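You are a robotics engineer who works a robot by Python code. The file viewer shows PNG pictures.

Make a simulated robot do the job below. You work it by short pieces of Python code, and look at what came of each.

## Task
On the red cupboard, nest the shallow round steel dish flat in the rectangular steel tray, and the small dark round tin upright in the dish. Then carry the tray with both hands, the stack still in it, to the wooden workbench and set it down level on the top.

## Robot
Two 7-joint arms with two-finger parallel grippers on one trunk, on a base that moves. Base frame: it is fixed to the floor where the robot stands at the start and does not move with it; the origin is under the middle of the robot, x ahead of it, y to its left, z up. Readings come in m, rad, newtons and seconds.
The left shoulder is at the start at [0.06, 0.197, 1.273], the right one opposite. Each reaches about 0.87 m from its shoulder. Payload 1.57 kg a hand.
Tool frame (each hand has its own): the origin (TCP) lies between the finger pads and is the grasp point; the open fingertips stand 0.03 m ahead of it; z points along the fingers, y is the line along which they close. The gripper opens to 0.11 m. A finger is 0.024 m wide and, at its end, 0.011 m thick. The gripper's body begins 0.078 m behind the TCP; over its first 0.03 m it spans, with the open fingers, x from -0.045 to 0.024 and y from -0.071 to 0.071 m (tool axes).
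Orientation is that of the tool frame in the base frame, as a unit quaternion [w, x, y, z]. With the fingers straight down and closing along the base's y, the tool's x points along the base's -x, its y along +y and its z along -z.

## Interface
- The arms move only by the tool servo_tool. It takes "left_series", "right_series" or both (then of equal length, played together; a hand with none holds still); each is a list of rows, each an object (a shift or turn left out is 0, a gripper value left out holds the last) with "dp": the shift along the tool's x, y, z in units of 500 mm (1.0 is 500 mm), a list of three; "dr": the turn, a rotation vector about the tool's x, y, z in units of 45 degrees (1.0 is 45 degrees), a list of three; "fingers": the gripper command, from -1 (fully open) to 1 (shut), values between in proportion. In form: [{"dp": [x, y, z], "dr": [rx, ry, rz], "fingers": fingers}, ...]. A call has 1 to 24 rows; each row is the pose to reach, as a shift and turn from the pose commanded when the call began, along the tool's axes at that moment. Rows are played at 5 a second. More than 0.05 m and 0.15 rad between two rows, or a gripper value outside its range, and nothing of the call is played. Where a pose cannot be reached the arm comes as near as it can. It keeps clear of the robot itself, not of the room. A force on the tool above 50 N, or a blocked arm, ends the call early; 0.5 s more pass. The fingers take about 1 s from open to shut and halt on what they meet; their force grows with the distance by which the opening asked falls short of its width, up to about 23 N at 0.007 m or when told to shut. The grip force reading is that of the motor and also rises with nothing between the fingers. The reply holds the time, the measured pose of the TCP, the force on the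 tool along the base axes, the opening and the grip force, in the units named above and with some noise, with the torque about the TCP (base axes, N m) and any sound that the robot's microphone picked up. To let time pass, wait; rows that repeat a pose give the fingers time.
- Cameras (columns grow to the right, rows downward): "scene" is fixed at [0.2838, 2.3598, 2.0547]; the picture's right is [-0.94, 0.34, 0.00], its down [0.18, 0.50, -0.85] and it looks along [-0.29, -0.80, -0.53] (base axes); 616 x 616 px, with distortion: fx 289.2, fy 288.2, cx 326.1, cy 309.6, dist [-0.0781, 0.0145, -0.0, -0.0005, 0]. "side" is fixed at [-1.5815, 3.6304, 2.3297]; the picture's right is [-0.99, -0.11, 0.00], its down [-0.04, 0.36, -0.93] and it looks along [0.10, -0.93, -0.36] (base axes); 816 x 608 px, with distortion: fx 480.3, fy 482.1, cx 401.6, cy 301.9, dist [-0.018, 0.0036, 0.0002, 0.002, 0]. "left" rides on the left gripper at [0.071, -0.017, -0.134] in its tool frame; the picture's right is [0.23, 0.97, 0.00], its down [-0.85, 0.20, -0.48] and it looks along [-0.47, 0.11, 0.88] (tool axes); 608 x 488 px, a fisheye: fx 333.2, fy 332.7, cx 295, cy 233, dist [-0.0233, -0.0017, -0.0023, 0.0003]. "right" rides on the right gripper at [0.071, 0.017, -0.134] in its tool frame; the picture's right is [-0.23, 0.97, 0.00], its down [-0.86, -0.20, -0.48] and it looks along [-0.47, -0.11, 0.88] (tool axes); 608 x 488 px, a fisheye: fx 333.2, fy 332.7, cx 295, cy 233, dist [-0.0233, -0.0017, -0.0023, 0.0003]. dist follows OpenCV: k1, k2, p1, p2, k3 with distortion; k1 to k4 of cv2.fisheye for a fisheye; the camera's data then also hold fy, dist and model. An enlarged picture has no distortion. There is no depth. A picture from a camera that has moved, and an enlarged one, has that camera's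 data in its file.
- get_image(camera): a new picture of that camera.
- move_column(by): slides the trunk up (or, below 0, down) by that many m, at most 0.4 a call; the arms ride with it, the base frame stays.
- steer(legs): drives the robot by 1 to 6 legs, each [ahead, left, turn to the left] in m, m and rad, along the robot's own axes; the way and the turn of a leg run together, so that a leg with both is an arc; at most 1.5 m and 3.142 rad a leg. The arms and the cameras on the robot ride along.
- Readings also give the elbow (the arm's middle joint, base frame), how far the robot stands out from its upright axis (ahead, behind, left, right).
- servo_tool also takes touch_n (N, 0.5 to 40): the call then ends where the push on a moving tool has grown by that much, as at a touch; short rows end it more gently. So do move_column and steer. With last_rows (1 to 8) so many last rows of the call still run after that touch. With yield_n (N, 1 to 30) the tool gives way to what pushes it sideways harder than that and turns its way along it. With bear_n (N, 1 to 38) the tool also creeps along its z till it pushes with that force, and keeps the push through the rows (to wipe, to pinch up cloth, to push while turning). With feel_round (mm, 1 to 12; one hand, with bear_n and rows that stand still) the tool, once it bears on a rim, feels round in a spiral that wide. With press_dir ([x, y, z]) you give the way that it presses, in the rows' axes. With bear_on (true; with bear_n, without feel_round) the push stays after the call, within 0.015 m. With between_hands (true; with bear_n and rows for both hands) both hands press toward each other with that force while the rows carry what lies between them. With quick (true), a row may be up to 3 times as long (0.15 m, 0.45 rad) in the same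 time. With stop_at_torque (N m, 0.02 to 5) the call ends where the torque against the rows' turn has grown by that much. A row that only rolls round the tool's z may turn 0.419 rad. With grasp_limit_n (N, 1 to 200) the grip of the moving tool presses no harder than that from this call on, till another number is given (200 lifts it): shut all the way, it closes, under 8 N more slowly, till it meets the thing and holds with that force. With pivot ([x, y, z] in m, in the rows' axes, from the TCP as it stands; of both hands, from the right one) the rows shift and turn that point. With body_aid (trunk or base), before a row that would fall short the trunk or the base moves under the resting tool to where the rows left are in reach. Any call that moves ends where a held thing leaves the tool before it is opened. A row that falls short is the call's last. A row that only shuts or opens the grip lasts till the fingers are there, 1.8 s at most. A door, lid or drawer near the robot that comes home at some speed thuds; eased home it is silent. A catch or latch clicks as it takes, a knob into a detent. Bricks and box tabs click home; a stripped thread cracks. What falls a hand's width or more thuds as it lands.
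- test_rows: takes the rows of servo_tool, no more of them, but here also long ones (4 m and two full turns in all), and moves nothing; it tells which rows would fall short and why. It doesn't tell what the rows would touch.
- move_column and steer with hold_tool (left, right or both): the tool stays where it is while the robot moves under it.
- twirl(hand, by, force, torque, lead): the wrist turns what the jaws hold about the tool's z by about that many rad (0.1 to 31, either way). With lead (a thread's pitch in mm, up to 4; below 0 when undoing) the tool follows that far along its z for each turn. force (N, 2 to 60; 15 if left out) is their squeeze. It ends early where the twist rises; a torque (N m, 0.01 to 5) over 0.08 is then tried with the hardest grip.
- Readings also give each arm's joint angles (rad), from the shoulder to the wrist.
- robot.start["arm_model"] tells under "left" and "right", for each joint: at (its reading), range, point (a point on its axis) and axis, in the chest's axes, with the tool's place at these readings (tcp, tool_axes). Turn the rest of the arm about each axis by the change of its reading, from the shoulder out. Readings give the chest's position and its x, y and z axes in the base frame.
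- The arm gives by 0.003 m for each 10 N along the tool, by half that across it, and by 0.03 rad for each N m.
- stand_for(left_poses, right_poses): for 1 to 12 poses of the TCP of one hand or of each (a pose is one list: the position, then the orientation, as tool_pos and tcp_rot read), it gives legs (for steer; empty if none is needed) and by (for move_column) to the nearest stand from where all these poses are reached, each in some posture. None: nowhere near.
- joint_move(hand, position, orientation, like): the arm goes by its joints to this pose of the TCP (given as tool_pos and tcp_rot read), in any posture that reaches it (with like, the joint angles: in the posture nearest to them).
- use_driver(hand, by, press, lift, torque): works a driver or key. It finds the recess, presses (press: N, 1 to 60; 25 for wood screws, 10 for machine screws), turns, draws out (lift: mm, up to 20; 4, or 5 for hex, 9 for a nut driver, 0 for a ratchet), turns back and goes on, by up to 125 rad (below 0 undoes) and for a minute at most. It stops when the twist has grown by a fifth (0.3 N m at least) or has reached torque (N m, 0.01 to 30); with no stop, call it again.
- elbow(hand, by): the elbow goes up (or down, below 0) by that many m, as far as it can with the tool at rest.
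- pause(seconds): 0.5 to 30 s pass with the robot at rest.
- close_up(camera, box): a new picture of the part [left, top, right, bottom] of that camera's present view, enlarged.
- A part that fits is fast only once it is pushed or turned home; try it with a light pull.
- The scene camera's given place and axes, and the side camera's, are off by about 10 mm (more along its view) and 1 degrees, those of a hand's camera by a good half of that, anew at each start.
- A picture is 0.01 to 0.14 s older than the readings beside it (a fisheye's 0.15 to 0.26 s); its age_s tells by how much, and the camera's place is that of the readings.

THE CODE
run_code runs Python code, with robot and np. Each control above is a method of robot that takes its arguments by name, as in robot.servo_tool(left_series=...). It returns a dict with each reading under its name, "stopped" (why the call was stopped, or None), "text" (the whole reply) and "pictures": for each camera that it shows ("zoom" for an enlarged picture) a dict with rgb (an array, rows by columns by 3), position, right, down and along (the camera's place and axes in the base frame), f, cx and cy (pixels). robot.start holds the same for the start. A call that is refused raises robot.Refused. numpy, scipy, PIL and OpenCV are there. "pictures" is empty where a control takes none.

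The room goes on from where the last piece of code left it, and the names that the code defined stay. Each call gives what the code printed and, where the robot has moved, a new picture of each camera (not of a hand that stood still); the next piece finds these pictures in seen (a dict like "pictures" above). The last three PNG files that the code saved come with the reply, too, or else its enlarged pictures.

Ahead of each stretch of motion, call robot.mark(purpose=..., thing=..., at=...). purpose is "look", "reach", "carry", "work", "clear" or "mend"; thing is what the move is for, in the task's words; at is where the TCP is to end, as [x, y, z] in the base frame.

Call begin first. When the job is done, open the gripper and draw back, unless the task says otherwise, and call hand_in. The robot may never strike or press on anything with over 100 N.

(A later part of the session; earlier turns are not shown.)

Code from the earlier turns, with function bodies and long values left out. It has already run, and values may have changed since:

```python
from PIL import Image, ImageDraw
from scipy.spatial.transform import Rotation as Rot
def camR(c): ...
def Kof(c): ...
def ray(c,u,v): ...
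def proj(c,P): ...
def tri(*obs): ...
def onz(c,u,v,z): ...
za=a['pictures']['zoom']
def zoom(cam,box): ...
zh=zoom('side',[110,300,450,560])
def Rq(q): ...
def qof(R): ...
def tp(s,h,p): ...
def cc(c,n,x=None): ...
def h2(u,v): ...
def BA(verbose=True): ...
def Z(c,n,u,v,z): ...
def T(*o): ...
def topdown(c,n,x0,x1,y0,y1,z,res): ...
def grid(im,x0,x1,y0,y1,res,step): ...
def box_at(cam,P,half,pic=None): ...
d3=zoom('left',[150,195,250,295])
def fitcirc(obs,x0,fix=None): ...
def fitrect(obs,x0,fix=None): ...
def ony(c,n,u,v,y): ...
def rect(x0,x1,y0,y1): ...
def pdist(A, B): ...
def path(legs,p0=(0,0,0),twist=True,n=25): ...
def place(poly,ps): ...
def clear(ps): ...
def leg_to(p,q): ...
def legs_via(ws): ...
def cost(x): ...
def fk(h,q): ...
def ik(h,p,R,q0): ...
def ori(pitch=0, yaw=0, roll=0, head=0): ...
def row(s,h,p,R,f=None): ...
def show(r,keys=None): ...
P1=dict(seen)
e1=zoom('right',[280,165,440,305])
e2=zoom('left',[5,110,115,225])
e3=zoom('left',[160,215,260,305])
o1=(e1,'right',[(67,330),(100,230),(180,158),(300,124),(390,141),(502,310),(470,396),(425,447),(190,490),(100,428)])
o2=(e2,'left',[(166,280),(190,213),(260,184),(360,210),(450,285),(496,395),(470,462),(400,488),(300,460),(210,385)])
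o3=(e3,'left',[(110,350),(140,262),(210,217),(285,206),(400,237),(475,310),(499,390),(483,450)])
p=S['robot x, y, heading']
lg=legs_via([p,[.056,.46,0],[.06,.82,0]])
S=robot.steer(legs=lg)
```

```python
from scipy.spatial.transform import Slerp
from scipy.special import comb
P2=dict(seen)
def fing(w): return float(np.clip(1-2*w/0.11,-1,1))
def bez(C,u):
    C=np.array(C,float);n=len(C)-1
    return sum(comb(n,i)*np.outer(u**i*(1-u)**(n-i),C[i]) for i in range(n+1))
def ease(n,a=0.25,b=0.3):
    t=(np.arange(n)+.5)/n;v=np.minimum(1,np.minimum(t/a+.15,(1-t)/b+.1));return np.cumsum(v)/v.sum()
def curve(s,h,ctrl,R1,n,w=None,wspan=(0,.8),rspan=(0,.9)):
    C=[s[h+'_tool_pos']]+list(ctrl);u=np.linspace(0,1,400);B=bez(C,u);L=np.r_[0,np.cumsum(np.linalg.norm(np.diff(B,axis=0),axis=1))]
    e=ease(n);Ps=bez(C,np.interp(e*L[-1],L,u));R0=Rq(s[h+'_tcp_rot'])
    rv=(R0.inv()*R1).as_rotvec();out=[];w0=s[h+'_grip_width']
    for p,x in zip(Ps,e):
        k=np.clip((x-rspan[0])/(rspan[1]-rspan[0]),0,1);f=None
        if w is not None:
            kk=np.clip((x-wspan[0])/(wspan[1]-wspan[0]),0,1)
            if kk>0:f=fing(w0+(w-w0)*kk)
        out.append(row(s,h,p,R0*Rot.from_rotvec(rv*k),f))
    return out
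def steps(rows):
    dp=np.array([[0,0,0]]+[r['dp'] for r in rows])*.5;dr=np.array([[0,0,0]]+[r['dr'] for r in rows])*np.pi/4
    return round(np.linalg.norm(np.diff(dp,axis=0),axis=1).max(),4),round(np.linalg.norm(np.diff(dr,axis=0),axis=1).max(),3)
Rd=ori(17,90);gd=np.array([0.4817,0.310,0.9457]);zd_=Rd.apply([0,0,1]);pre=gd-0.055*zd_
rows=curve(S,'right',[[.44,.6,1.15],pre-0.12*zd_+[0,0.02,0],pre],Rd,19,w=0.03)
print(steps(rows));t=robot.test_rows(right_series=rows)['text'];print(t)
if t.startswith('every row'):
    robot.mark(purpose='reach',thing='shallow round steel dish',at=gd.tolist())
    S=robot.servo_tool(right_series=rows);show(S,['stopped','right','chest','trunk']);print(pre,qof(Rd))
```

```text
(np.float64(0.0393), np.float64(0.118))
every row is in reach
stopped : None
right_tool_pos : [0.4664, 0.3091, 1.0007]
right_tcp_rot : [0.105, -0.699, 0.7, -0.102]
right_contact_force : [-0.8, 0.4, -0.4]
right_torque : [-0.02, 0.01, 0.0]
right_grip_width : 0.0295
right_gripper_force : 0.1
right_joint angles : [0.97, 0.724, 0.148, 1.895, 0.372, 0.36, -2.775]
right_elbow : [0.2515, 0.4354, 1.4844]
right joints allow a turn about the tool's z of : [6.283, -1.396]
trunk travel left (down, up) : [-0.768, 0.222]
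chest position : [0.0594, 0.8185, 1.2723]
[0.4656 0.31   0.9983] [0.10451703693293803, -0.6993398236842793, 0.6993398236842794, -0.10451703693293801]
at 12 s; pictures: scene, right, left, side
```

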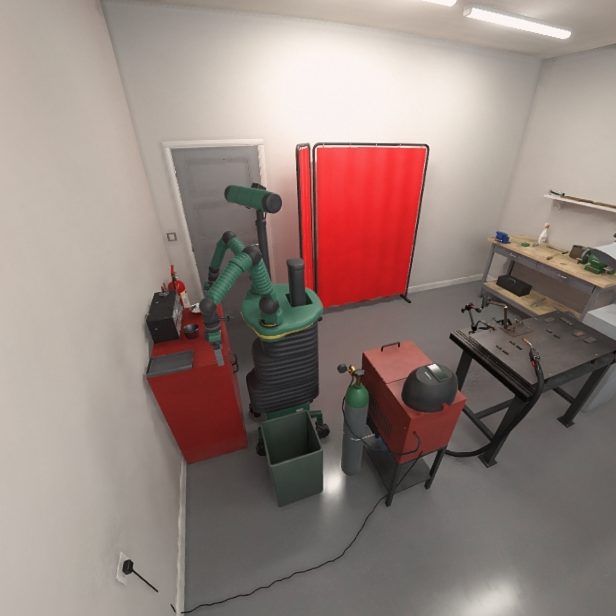

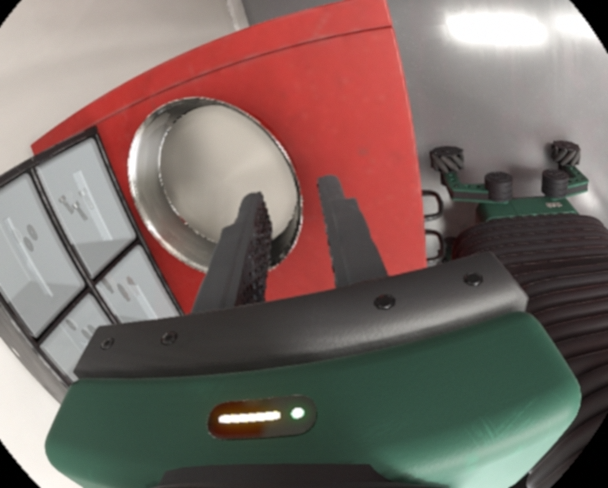

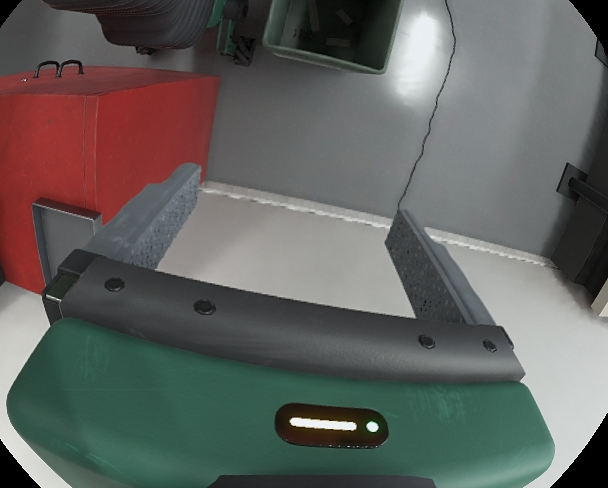

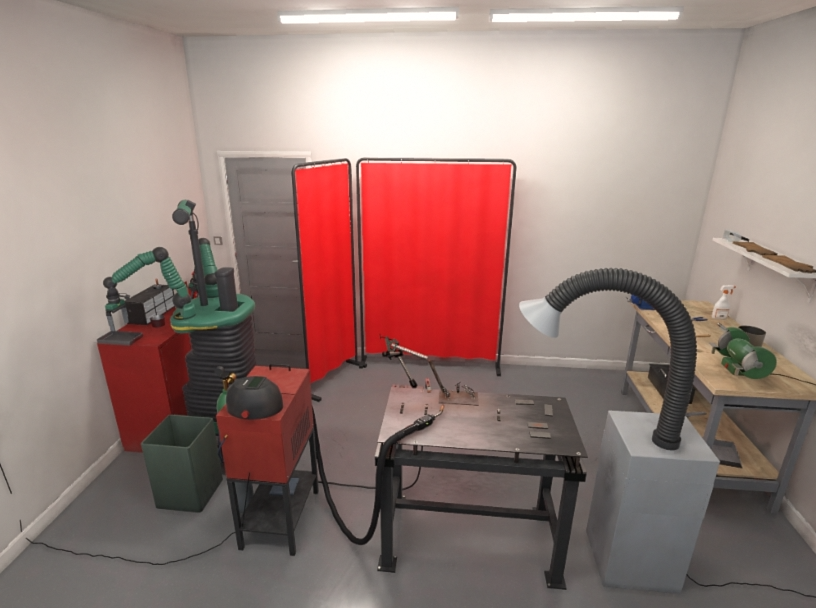

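```python
S3=S;P3=dict(seen)
def circ(x,y,z,r,n=72): a=np.linspace(0,2*np.pi,n);return np.stack([x+r*np.cos(a),y+r*np.sin(a),np.full(n,z)],1)
def over(c,n,sets,fn,sc=1):
    im=Image.fromarray(c['rgb']);im=im.resize((im.width*sc,im.height*sc),Image.LANCZOS);d=ImageDraw.Draw(im)
    for P in sets:
        for u,v in (proj(cc(c,n),P)+.5)*sc-.5: d.ellipse([u-1,v-1,u+1,v+1],fill=(0,255,255))
    im.save(fn)
def tips(s,h): w=s[h+'_grip_width']/2;return np.array([tp(s,h,[x,y,.03]) for x in(-.012,.012) for y in(-w,w)])
f1=zoom('right',[115,75,365,295])
over(f1,'right',[circ(.557,.31,.9387,.0749),circ(.557,.31,.9095,.0632),tips(S,'right')],'o.png')
```

```text
at 12 s; pictures: o.png
```

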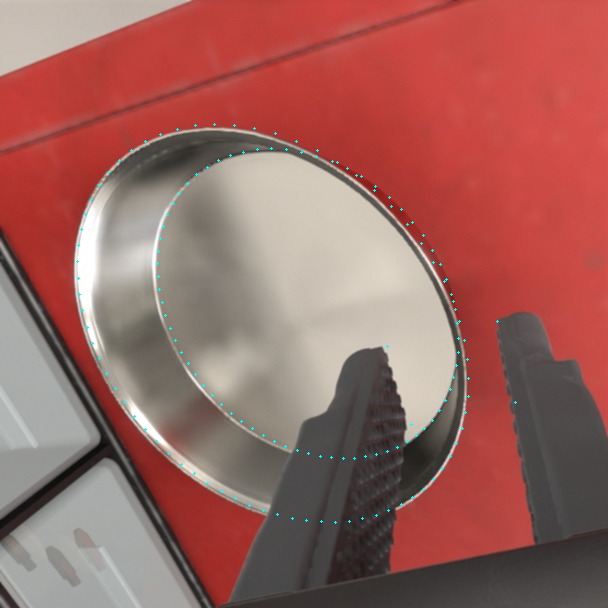

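```python
gd=np.array([0.4825,0.3105,0.9450])
rows=curve(S,'right',[gd],Rd,6);rows.append(dict(rows[-1],fingers=1.0))
S=robot.servo_tool(right_series=rows);show(S,['stopped','right','clock']);S4=S
f2=zoom('right',[40,85,350,345])
```

```text
stopped : None
clock : 13.9
right_tool_pos : [0.484, 0.3083, 0.9472]
right_tcp_rot : [0.108, -0.697, 0.7, -0.112]
right_contact_force : [0.9, -1.2, 3.4]
right_torque : [0.06, -0.48, -0.17]
right_grip_width : 0.0036
right_gripper_force : 23.1
right_joint angles : [1.021, 0.897, 0.248, 1.824, 0.183, 0.232, -2.623]
right_elbow : [0.2624, 0.4005, 1.442]
right joints allow a turn about the tool's z of : [6.283, -1.571]
at 14 s; pictures: scene, right, side, 043_zoom.png
```

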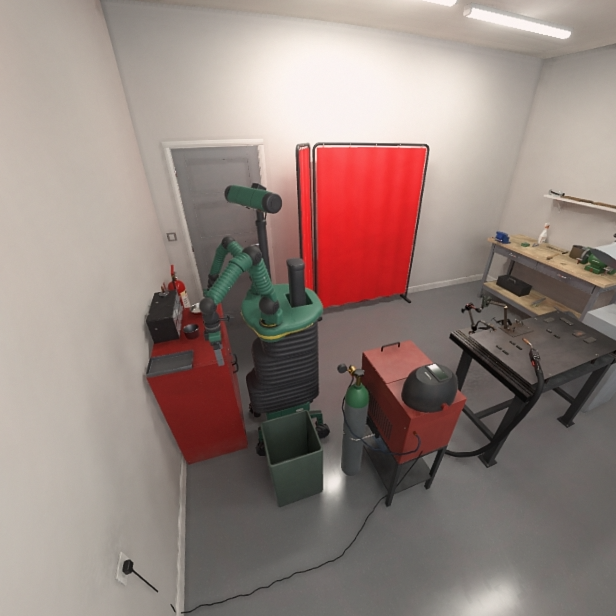

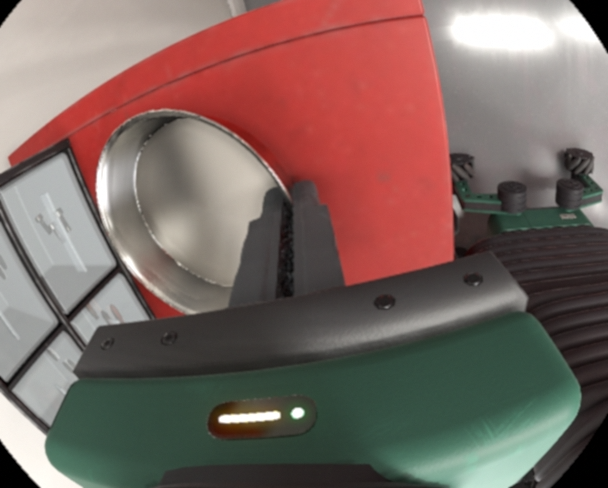

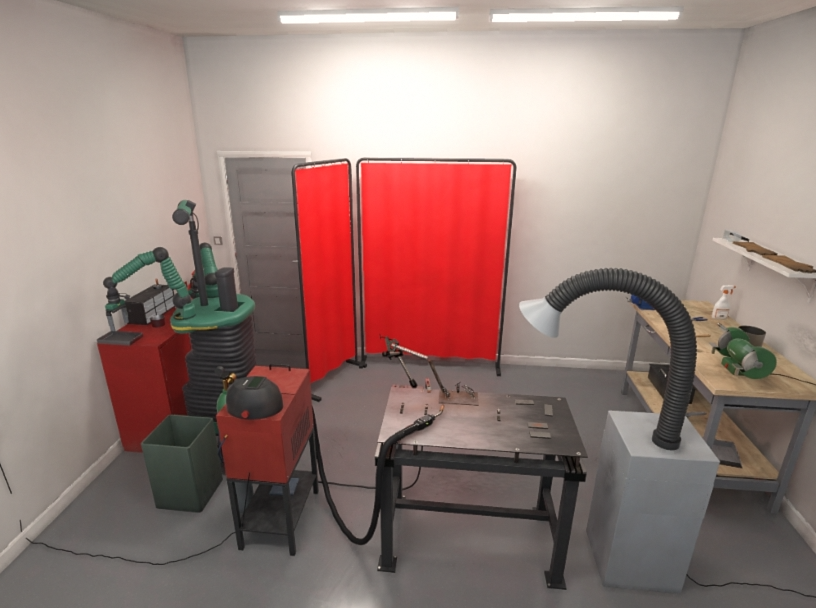

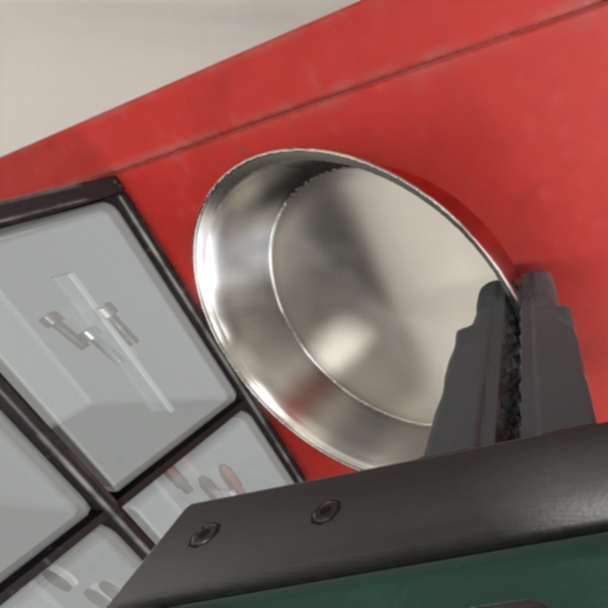

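```python
hov=np.array([0.632,0.884,1.005])
ctrl=[[.475,.31,1.12],[.47,.45,1.08],[.47,.70,1.07],[.60,.90,1.08],hov]
B_=bez([S['right_tool_pos']]+ctrl,np.linspace(0,1,15));print(B_)
rows=curve(S,'right',ctrl,Rd,22)
print(steps(rows));t=robot.test_rows(right_series=rows)['text'];print(t)
if t.startswith('every row'):
    robot.mark(purpose='carry',thing='shallow round steel dish',at=[0.632,0.884,0.949])
    S=robot.servo_tool(right_series=rows);show(S,['stopped','right','chest','trunk']);S5=S
    g1=zoom('right',[40,65,370,345]);g2=zoom('scene',box_at('scene',[0.70,0.885,0.95],30));g3=zoom('side',box_at('side',[0.70,0.885,0.95],30))
```

```text
[[0.484  0.3083 0.9472]
 [0.481  0.3158 0.9989]
 [0.4786 0.3366 1.0338]
 [0.4774 0.3695 1.0559]
 [0.4779 0.4129 1.0688]
 [0.4808 0.4649 1.0753]
 [0.4869 0.5233 1.0774]
 [0.4966 0.5857 1.0766]
 [0.5103 0.6494 1.0739]
 [0.5278 0.7115 1.0697]
 [0.5486 0.7688 1.0638]
 [0.5716 0.8182 1.0556]
 [0.5951 0.8562 1.0441]
 [0.6164 0.8793 1.0278]
 [0.632  0.884  1.005 ]]
(np.float64(0.0409), np.float64(0.001))
every row is in reach
stopped : stopped in row 7 (right hand): the held thing left the tool; the commanded pose is now the measured one
right_tool_pos : [0.4765, 0.4238, 1.0679]
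right_tcp_rot : [0.104, -0.699, 0.699, -0.109]
right_contact_force : [0.2, 0.5, -0.8]
right_torque : [-0.02, -0.01, -0.04]
right_grip_width : 0.0001
right_gripper_force : 18.6
right_joint angles : [1.004, 0.436, 0.449, 2.189, -0.054, 0.302, -2.136]
right_elbow : [0.216, 0.4955, 1.5443]
right joints allow a turn about the tool's z of : [6.283, -1.92]
trunk travel left (down, up) : [-0.768, 0.222]
chest position : [0.0589, 0.8208, 1.2716]
stopped in row 7 (right hand) : the held thing left the tool; the commanded pose is now the measured one
at 17 s; pictures: scene, right, side, 047_zoom.png, 048_zoom.png, 049_zoom.png
```

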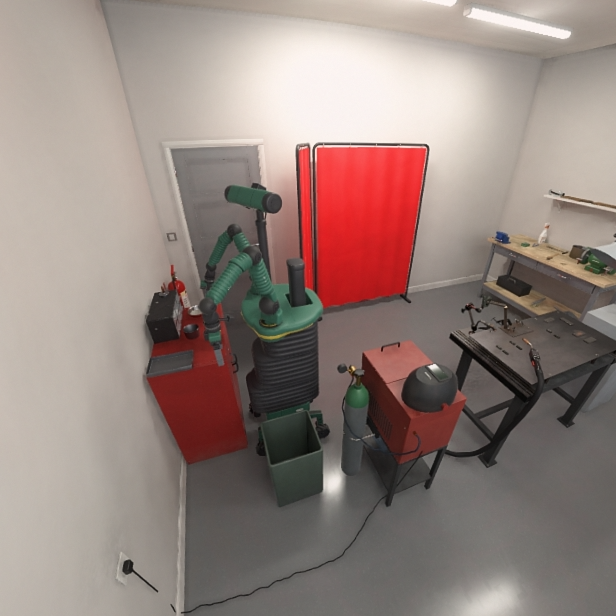

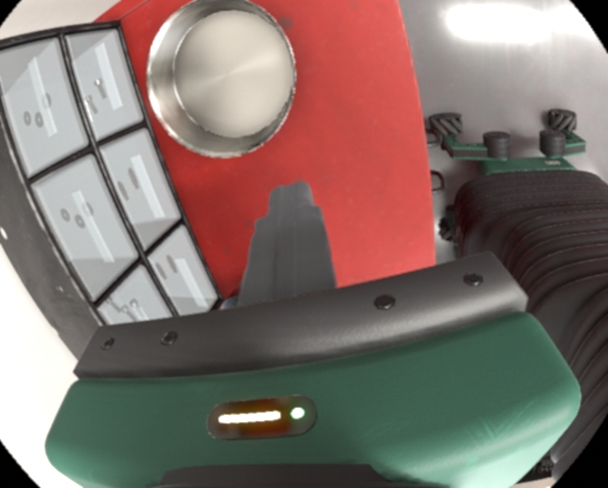

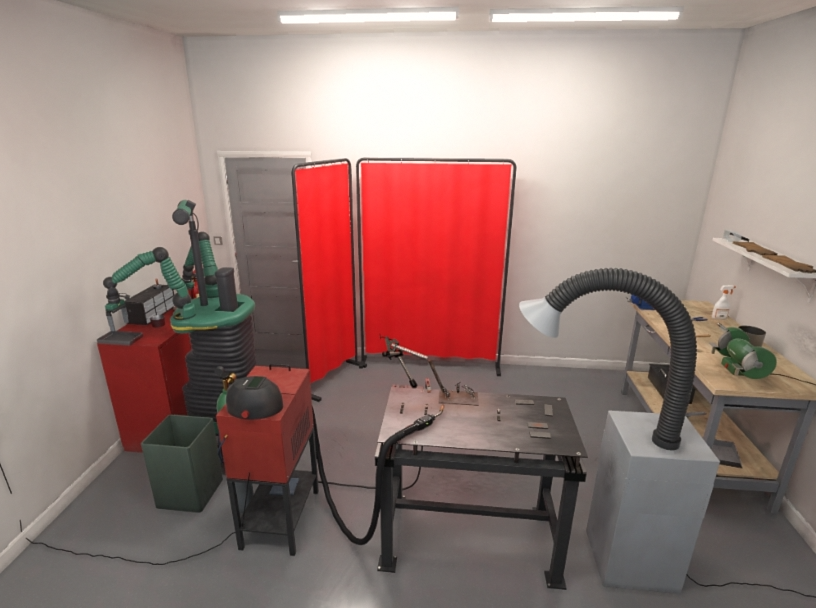

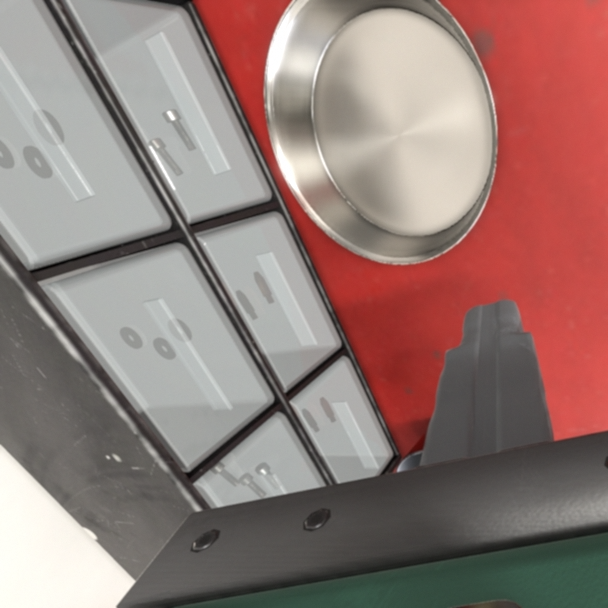

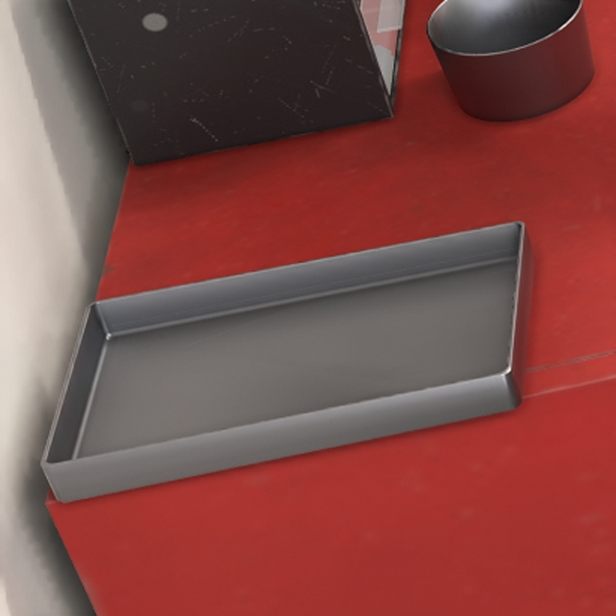

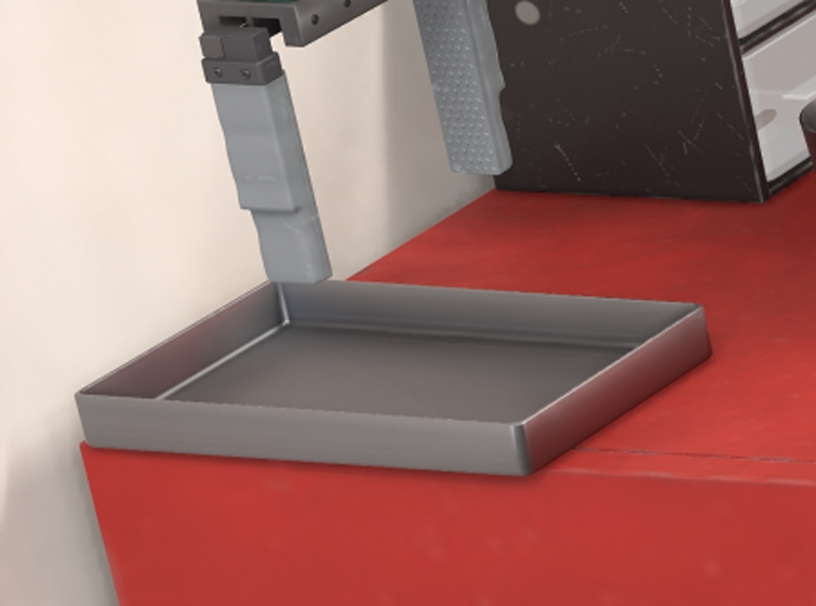

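```python
print(S['text']);print(S4['text'])
P5=dict(seen)
h1=zoom('right',[125,0,325,175])
over(f2,'right',[circ(.557,.31,.9387,.0749),circ(.557,.31,.9095,.0632),tips(S4,'right')],'o.png',2)
h2_=zoom('scene',box_at('scene',[0.557,0.309,0.92],18))
Image.fromarray(h1['rgb']).save('h1.png');Image.fromarray(h2_['rgb']).save('h2.png')
```

```text
clock: 16.1
left_tool_pos: [0.3962, 1.2514, 1.2094]
left_tcp_rot: [-0.001, -0.001, 1.0, -0.001]
left_contact_force: [0.0, 0.8, 0.1]
left_torque: [-0.01, 0.0, 0.02]
left_grip_width: 0.1101
left_gripper_force: 0.1
left_joint angles: [0.651, 0.134, -0.052, 1.958, 0.009, 1.051, -0.707]
left_elbow: [0.1744, 1.0639, 1.5777]
right_tool_pos: [0.4765, 0.4238, 1.0679]
right_tcp_rot: [0.104, -0.699, 0.699, -0.109]
right_contact_force: [0.2, 0.5, -0.8]
right_torque: [-0.02, -0.01, -0.04]
right_grip_width: 0.0001
right_gripper_force: 18.6
right_joint angles: [1.004, 0.436, 0.449, 2.189, -0.054, 0.302, -2.136]
right_elbow: [0.216, 0.4955, 1.5443]
right joints allow a turn about the tool's z of: [6.283, -1.92]
trunk travel left (down, up): [-0.768, 0.222]
robot x, y, heading: [0.0574, 0.8152, 0.003]
stands out: [0.449, 0.318, 0.503, 0.49]
chest position: [0.0589, 0.8208, 1.2716]
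chest axes: [[1.0, 0.0012, -0.0016], [-0.0012, 1.0, -0.0012], [0.0016, 0.0012, 1.0]]
stopped in row 7 (right hand): the held thing left the tool; the commanded pose is now the measured one
clock: 13.9
left_tool_pos: [0.3938, 1.2484, 1.209]
left_tcp_rot: [-0.001, -0.001, 1.0, -0.001]
left_contact_force: [0.0, -0.1, 0.8]
left_torque: [-0.01, -0.02, -0.01]
left_grip_width: 0.1101
left_gripper_force: 0.0
left_joint angles: [0.651, 0.133, -0.052, 1.958, 0.009, 1.052, -0.707]
left_elbow: [0.176, 1.0641, 1.5735]
right_tool_pos: [0.484, 0.3083, 0.9472]
right_tcp_rot: [0.108, -0.697, 0.7, -0.112]
right_contact_force: [0.9, -1.2, 3.4]
right_torque: [0.06, -0.48, -0.17]
right_grip_width: 0.0036
right_gripper_force: 23.1
right_joint angles: [1.021, 0.897, 0.248, 1.824, 0.183, 0.232, -2.623]
right_elbow: [0.2624, 0.4005, 1.442]
right joints allow a turn about the tool's z of: [6.283, -1.571]
trunk travel left (down, up): [-0.768, 0.222]
robot x, y, heading: [0.0575, 0.8151, 0.003]
stands out: [0.455, 0.317, 0.5, 0.606]
chest position: [0.0588, 0.8193, 1.2716]
chest axes: [[1.0, 0.0014, -0.0012], [-0.0014, 1.0, 0.0007], [0.0012, -0.0007, 1.0]]
at 17 s; pictures: o.png, h1.png, h2.png
```

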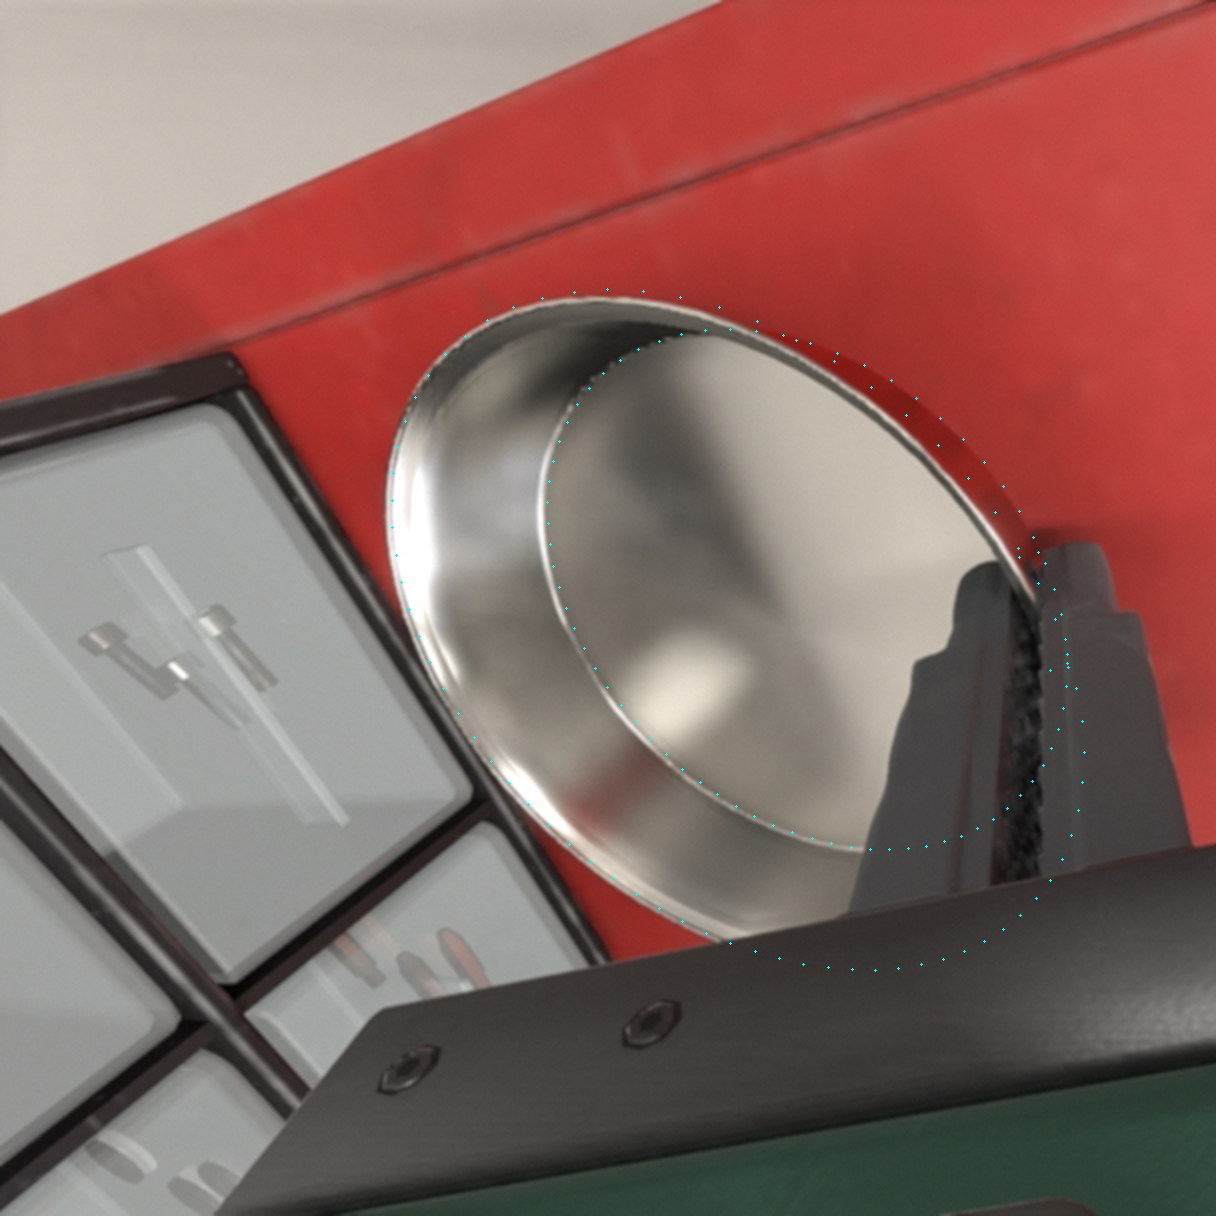

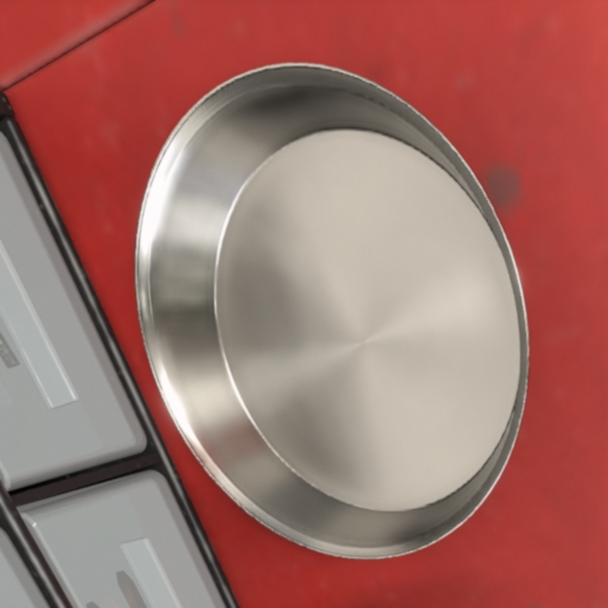

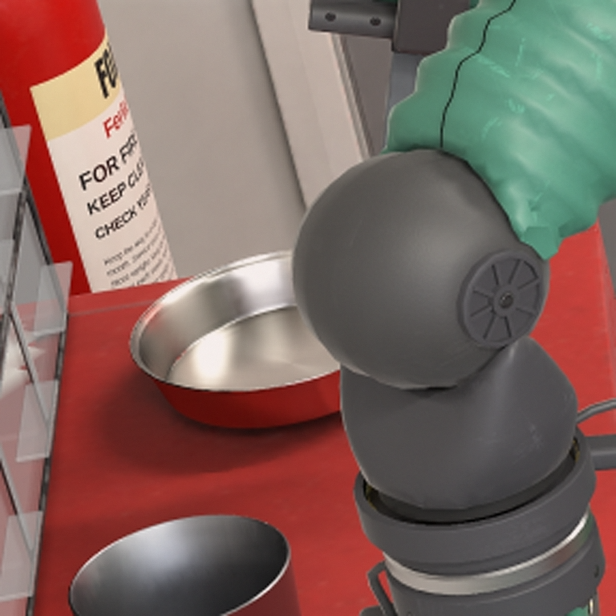

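```python
o4=(h1,'right',[(136,260),(165,145),(230,80),(295,63),(400,98),(485,195),(529,350),(490,487),(375,559),(250,515),(170,415)])
o5=(h2_,'scene',[(130,343),(170,294),(270,252),(230,391),(320,377)])
print(fitcirc([o4,o5],[.57,.34,.94,.075]),fitcirc([o4],[.57,.34,.94,.075],{3:.0749}))
print(fitcirc([(h1,'right',[(216,290),(240,195),(330,129),(250,425),(320,490),(395,511),(470,478)])],[.57,.34,.91,.063],{3:.0632}))
for i in range(4):
    r=robot.get_image(camera='right');print(r['pictures']['right']['position'],r['pictures']['right']['along'],r['text'][:200])
k1=zoom('side',box_at('side',[0.54,0.36,0.99],22));k2=zoom('left',[0,60,120,260])
```

```text
(array([0.5718, 0.341 , 0.9402, 0.0742]), np.float64(0.0028616713324992465)) (array([0.5738, 0.3408, 0.9383, 0.0749]), np.float64(0.0007713801305121171))
(array([0.5739, 0.341 , 0.91  , 0.0632]), np.float64(0.001330859341772031))
[0.4214 0.352  1.1903] [ 0.3636  0.4608 -0.8096] taken
[0.4214 0.352  1.1903] [ 0.3636  0.4608 -0.8096] taken
[0.4214 0.352  1.1903] [ 0.3636  0.4608 -0.8096] taken
[0.4214 0.352  1.1903] [ 0.3636  0.4608 -0.8096] taken
at 17 s; pictures: 057_zoom.png, 058_zoom.png
```

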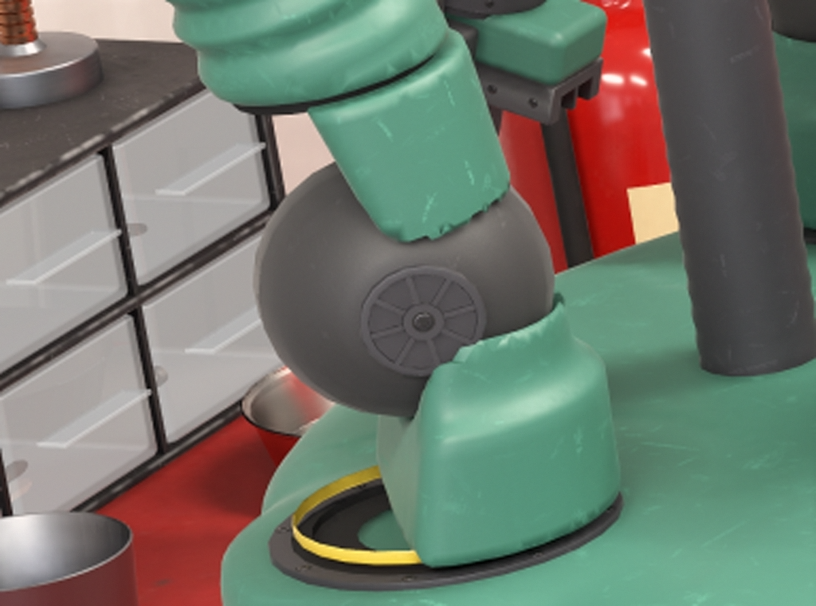

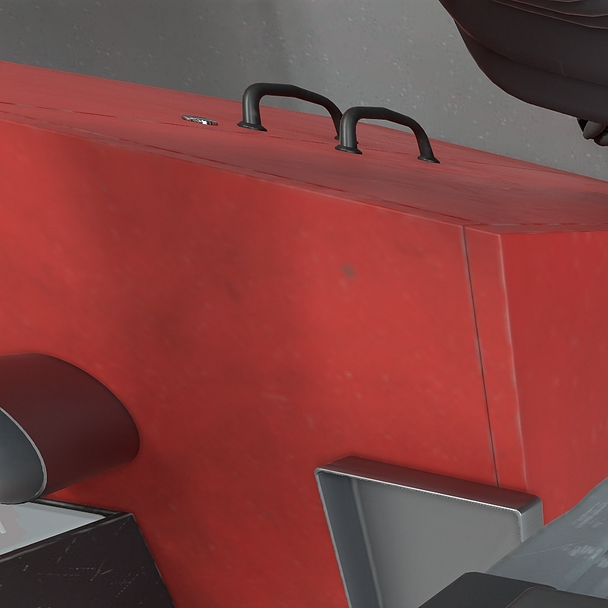

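```python
Rd=ori(26,90);zd_=Rd.apply([0,0,1]);dc=np.array([.5735,.341])
gd=np.array([dc[0]-.064,dc[1],0.9105])-0.03*zd_;pre=gd-0.02*zd_
robot.mark(purpose='mend',thing='shallow round steel dish',at=gd.tolist())
rows=curve(S,'right',[gd-0.115*zd_+[0.005,0,0],gd-0.08*zd_,pre],Rd,11,w=0.024,wspan=(0,.2),rspan=(0,.6))
print(steps(rows))
S=robot.servo_tool(right_series=rows);show(S,['stopped','right_t','right_c','right_g']);print(pre)
S6=S
f3=zoom('right',[40,85,350,345])
over(f3,'right',[circ(*dc,.9387,.0749),circ(*dc,.9095,.0632),tips(S,'right')],'o.png',2)
```

```text
(np.float64(0.0187), np.float64(0.029))
stopped : None
right_tool_pos : [0.487, 0.3392, 0.9543]
right_tcp_rot : [-0.16, 0.69, -0.688, 0.158]
right_contact_force : [-0.2, -0.8, -0.9]
right_torque : [0.01, -0.03, 0.01]
right_grip_width : 0.0242
right_gripper_force : 0.0
[0.4876 0.341  0.9554]
at 19 s; pictures: scene, right, side, o.png
```

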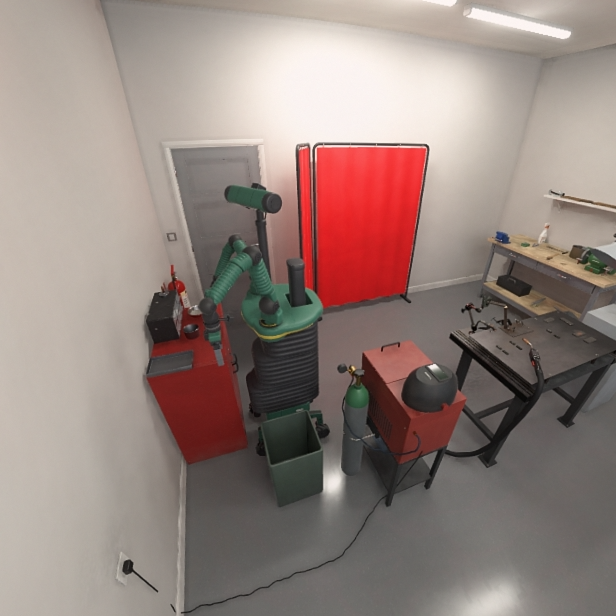

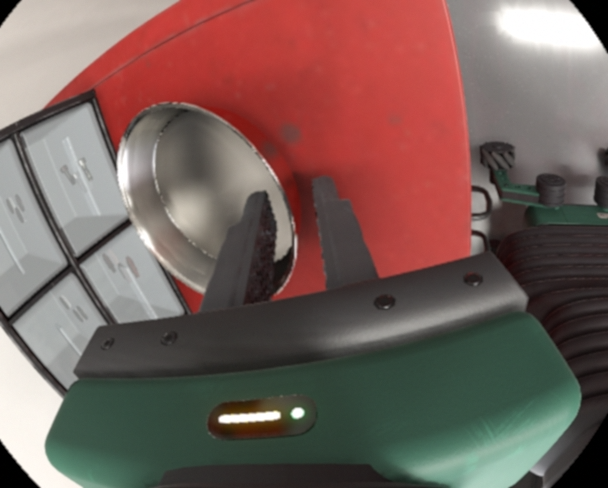

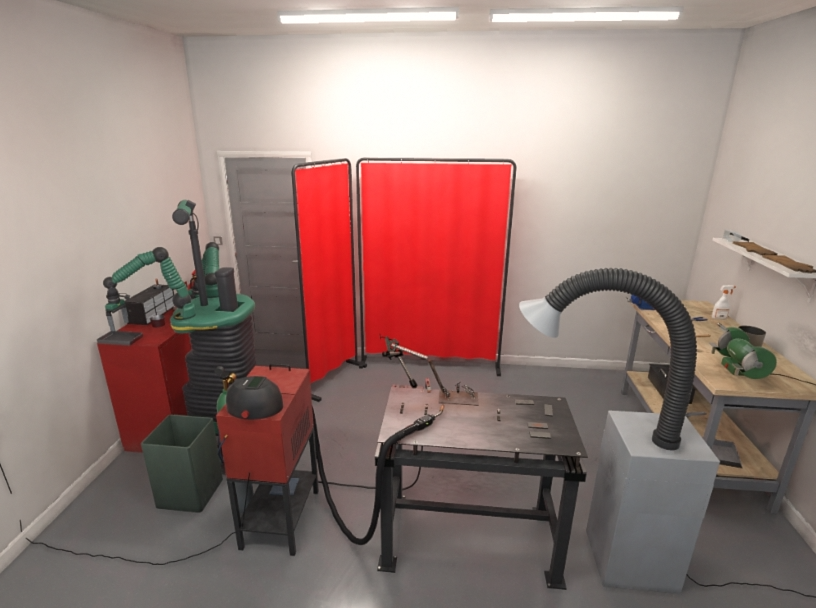

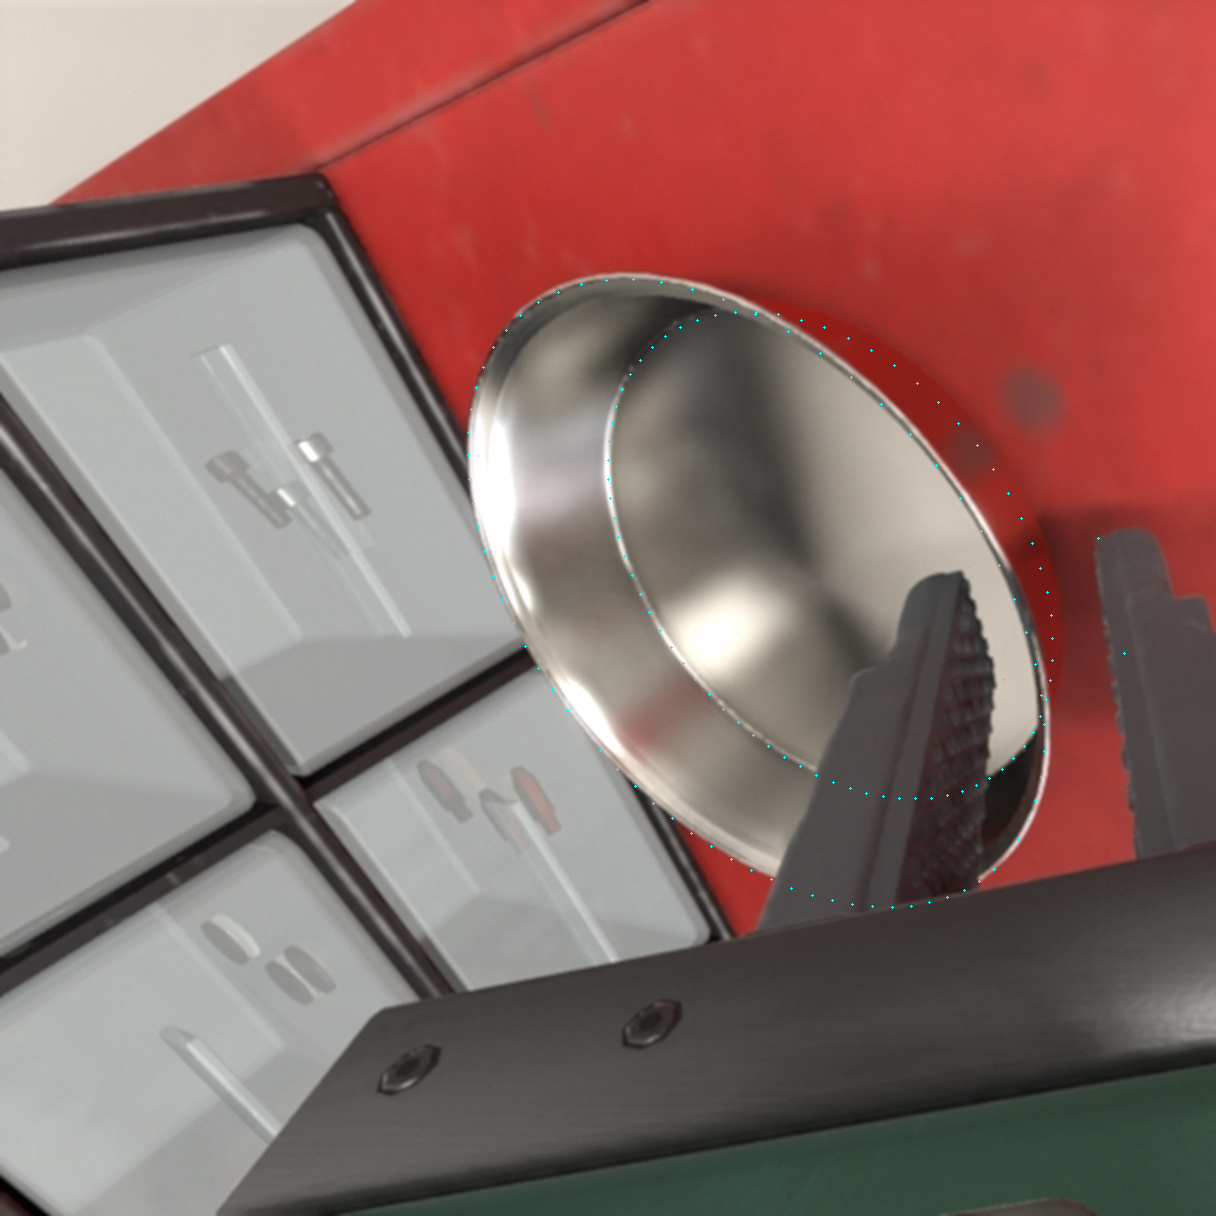

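```python
rows=curve(S,'right',[gd],Rd,4)
S=robot.servo_tool(right_series=rows,touch_n=4);show(S,['stopped','right_t','right_c','right_g']);print(gd)
if S['stopped'] is None:
    S=robot.servo_tool(right_series=[{'fingers':1.0}]);show(S,['stopped','right_t','right_c','right_g','mean'])
S7=S
f4=zoom('right',[40,85,350,345])
over(f4,'right',[circ(*dc,.9387,.0749),circ(*dc,.9095,.0632),tips(S,'right')],'o.png',2)
```

```text
stopped : None
right_tool_pos : [0.4961, 0.3401, 0.9386]
right_tcp_rot : [-0.16, 0.69, -0.688, 0.158]
right_contact_force : [-0.5, 0.2, -1.0]
right_torque : [-0.03, 0.0, -0.03]
right_grip_width : 0.0242
right_gripper_force : 0.0
[0.4963 0.341  0.9375]
stopped : None
left_mean force : [-0.1, -0.29, 0.07]
right_tool_pos : [0.4958, 0.3404, 0.9392]
right_tcp_rot : [0.16, -0.686, 0.692, -0.158]
right_contact_force : [-0.5, -0.8, 5.3]
right_mean force : [0.2, -0.43, 3.02]
right_torque : [0.02, 0.04, -0.07]
right_grip_width : 0.0061
right_gripper_force : 23.6
at 21 s; pictures: scene, right, side, o.png
```

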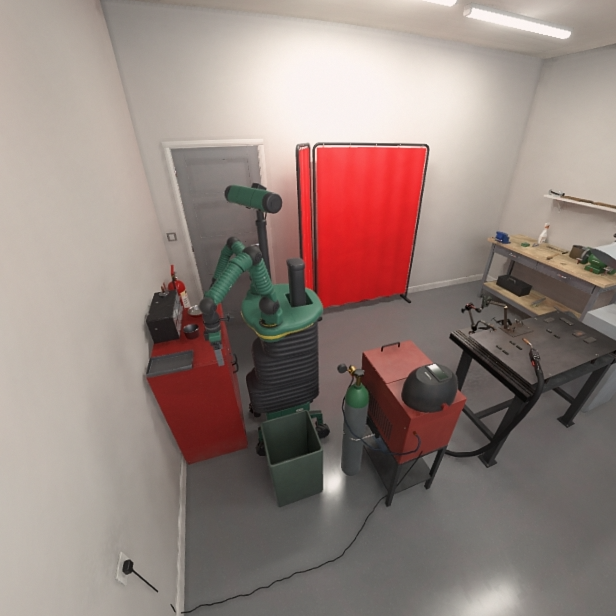

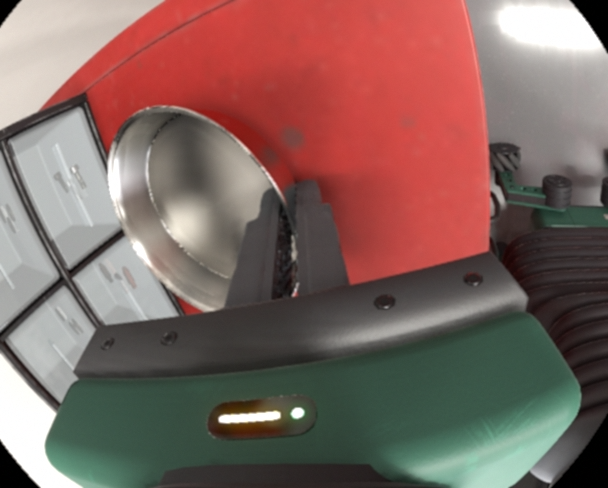

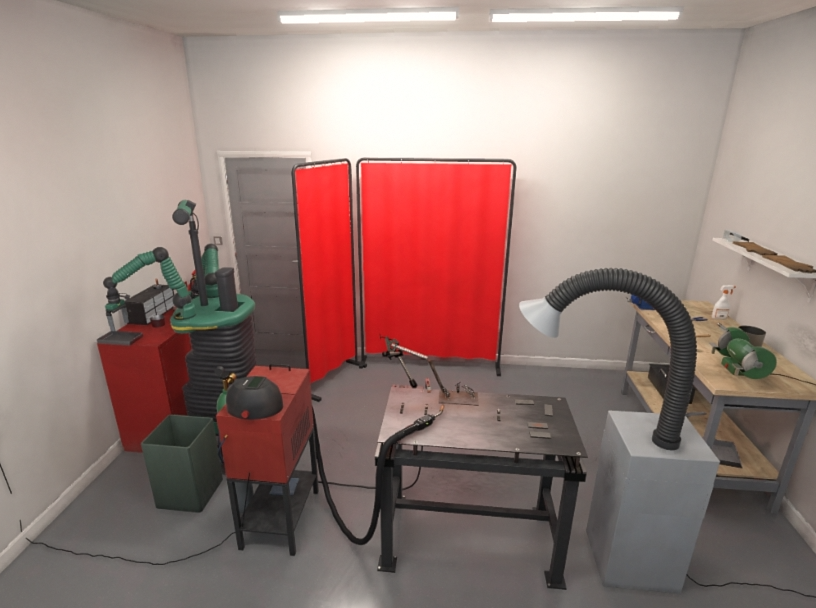

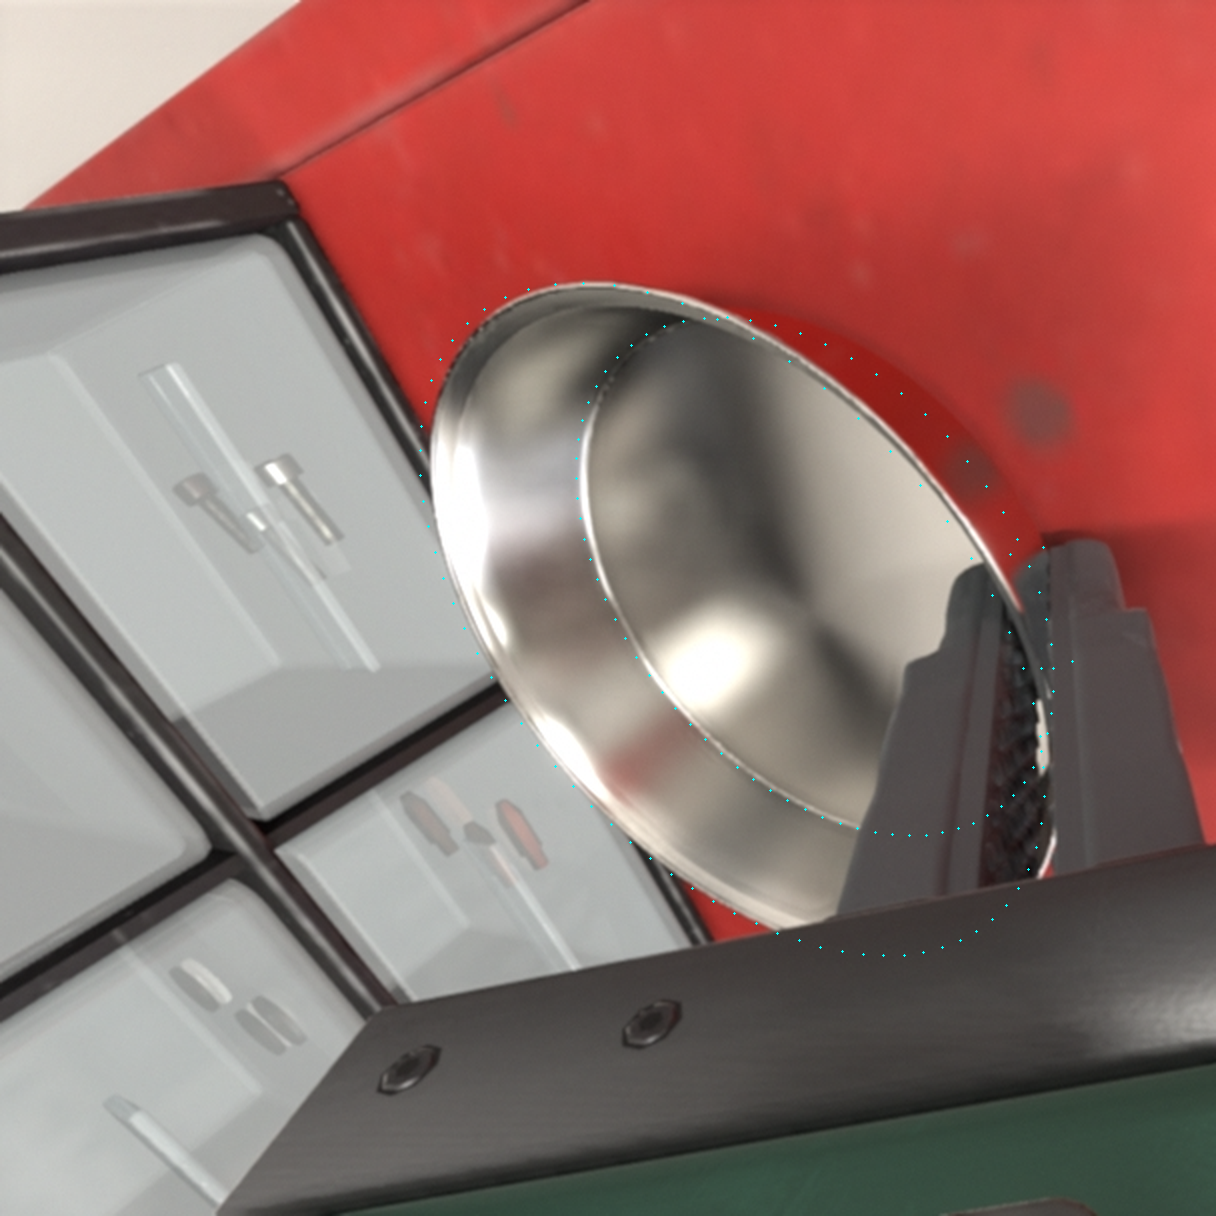

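```python
robot.mark(purpose='carry',thing='shallow round steel dish',at=[0.628,0.884,0.942])
rows=curve(S,'right',[np.array(S['right_tool_pos'])+[0,0,0.016]],Rq(S['right_tcp_rot']),4)
S=robot.servo_tool(right_series=rows);show(S,['stopped','right_t','right_c','right_g','mean','clock']);S8=S
f5=zoom('right',[40,85,350,345])
over(f5,'right',[circ(*dc,.9387+.016,.0749),circ(*dc,.9095+.016,.0632),tips(S,'right')],'o.png',2)
Image.fromarray(zoom('scene',box_at('scene',[0.557,0.309,0.92],18))['rgb']).save('h2.png')
```

```text
stopped : None
clock : 22.5
right_tool_pos : [0.4967, 0.3425, 0.9532]
right_tcp_rot : [0.158, -0.687, 0.691, -0.16]
right_contact_force : [0.5, -0.3, -3.3]
right_torque : [0.06, 0.22, 0.03]
right_grip_width : 0.0064
right_gripper_force : 22.6
at 22 s; pictures: scene, right, side, o.png, h2.png
```

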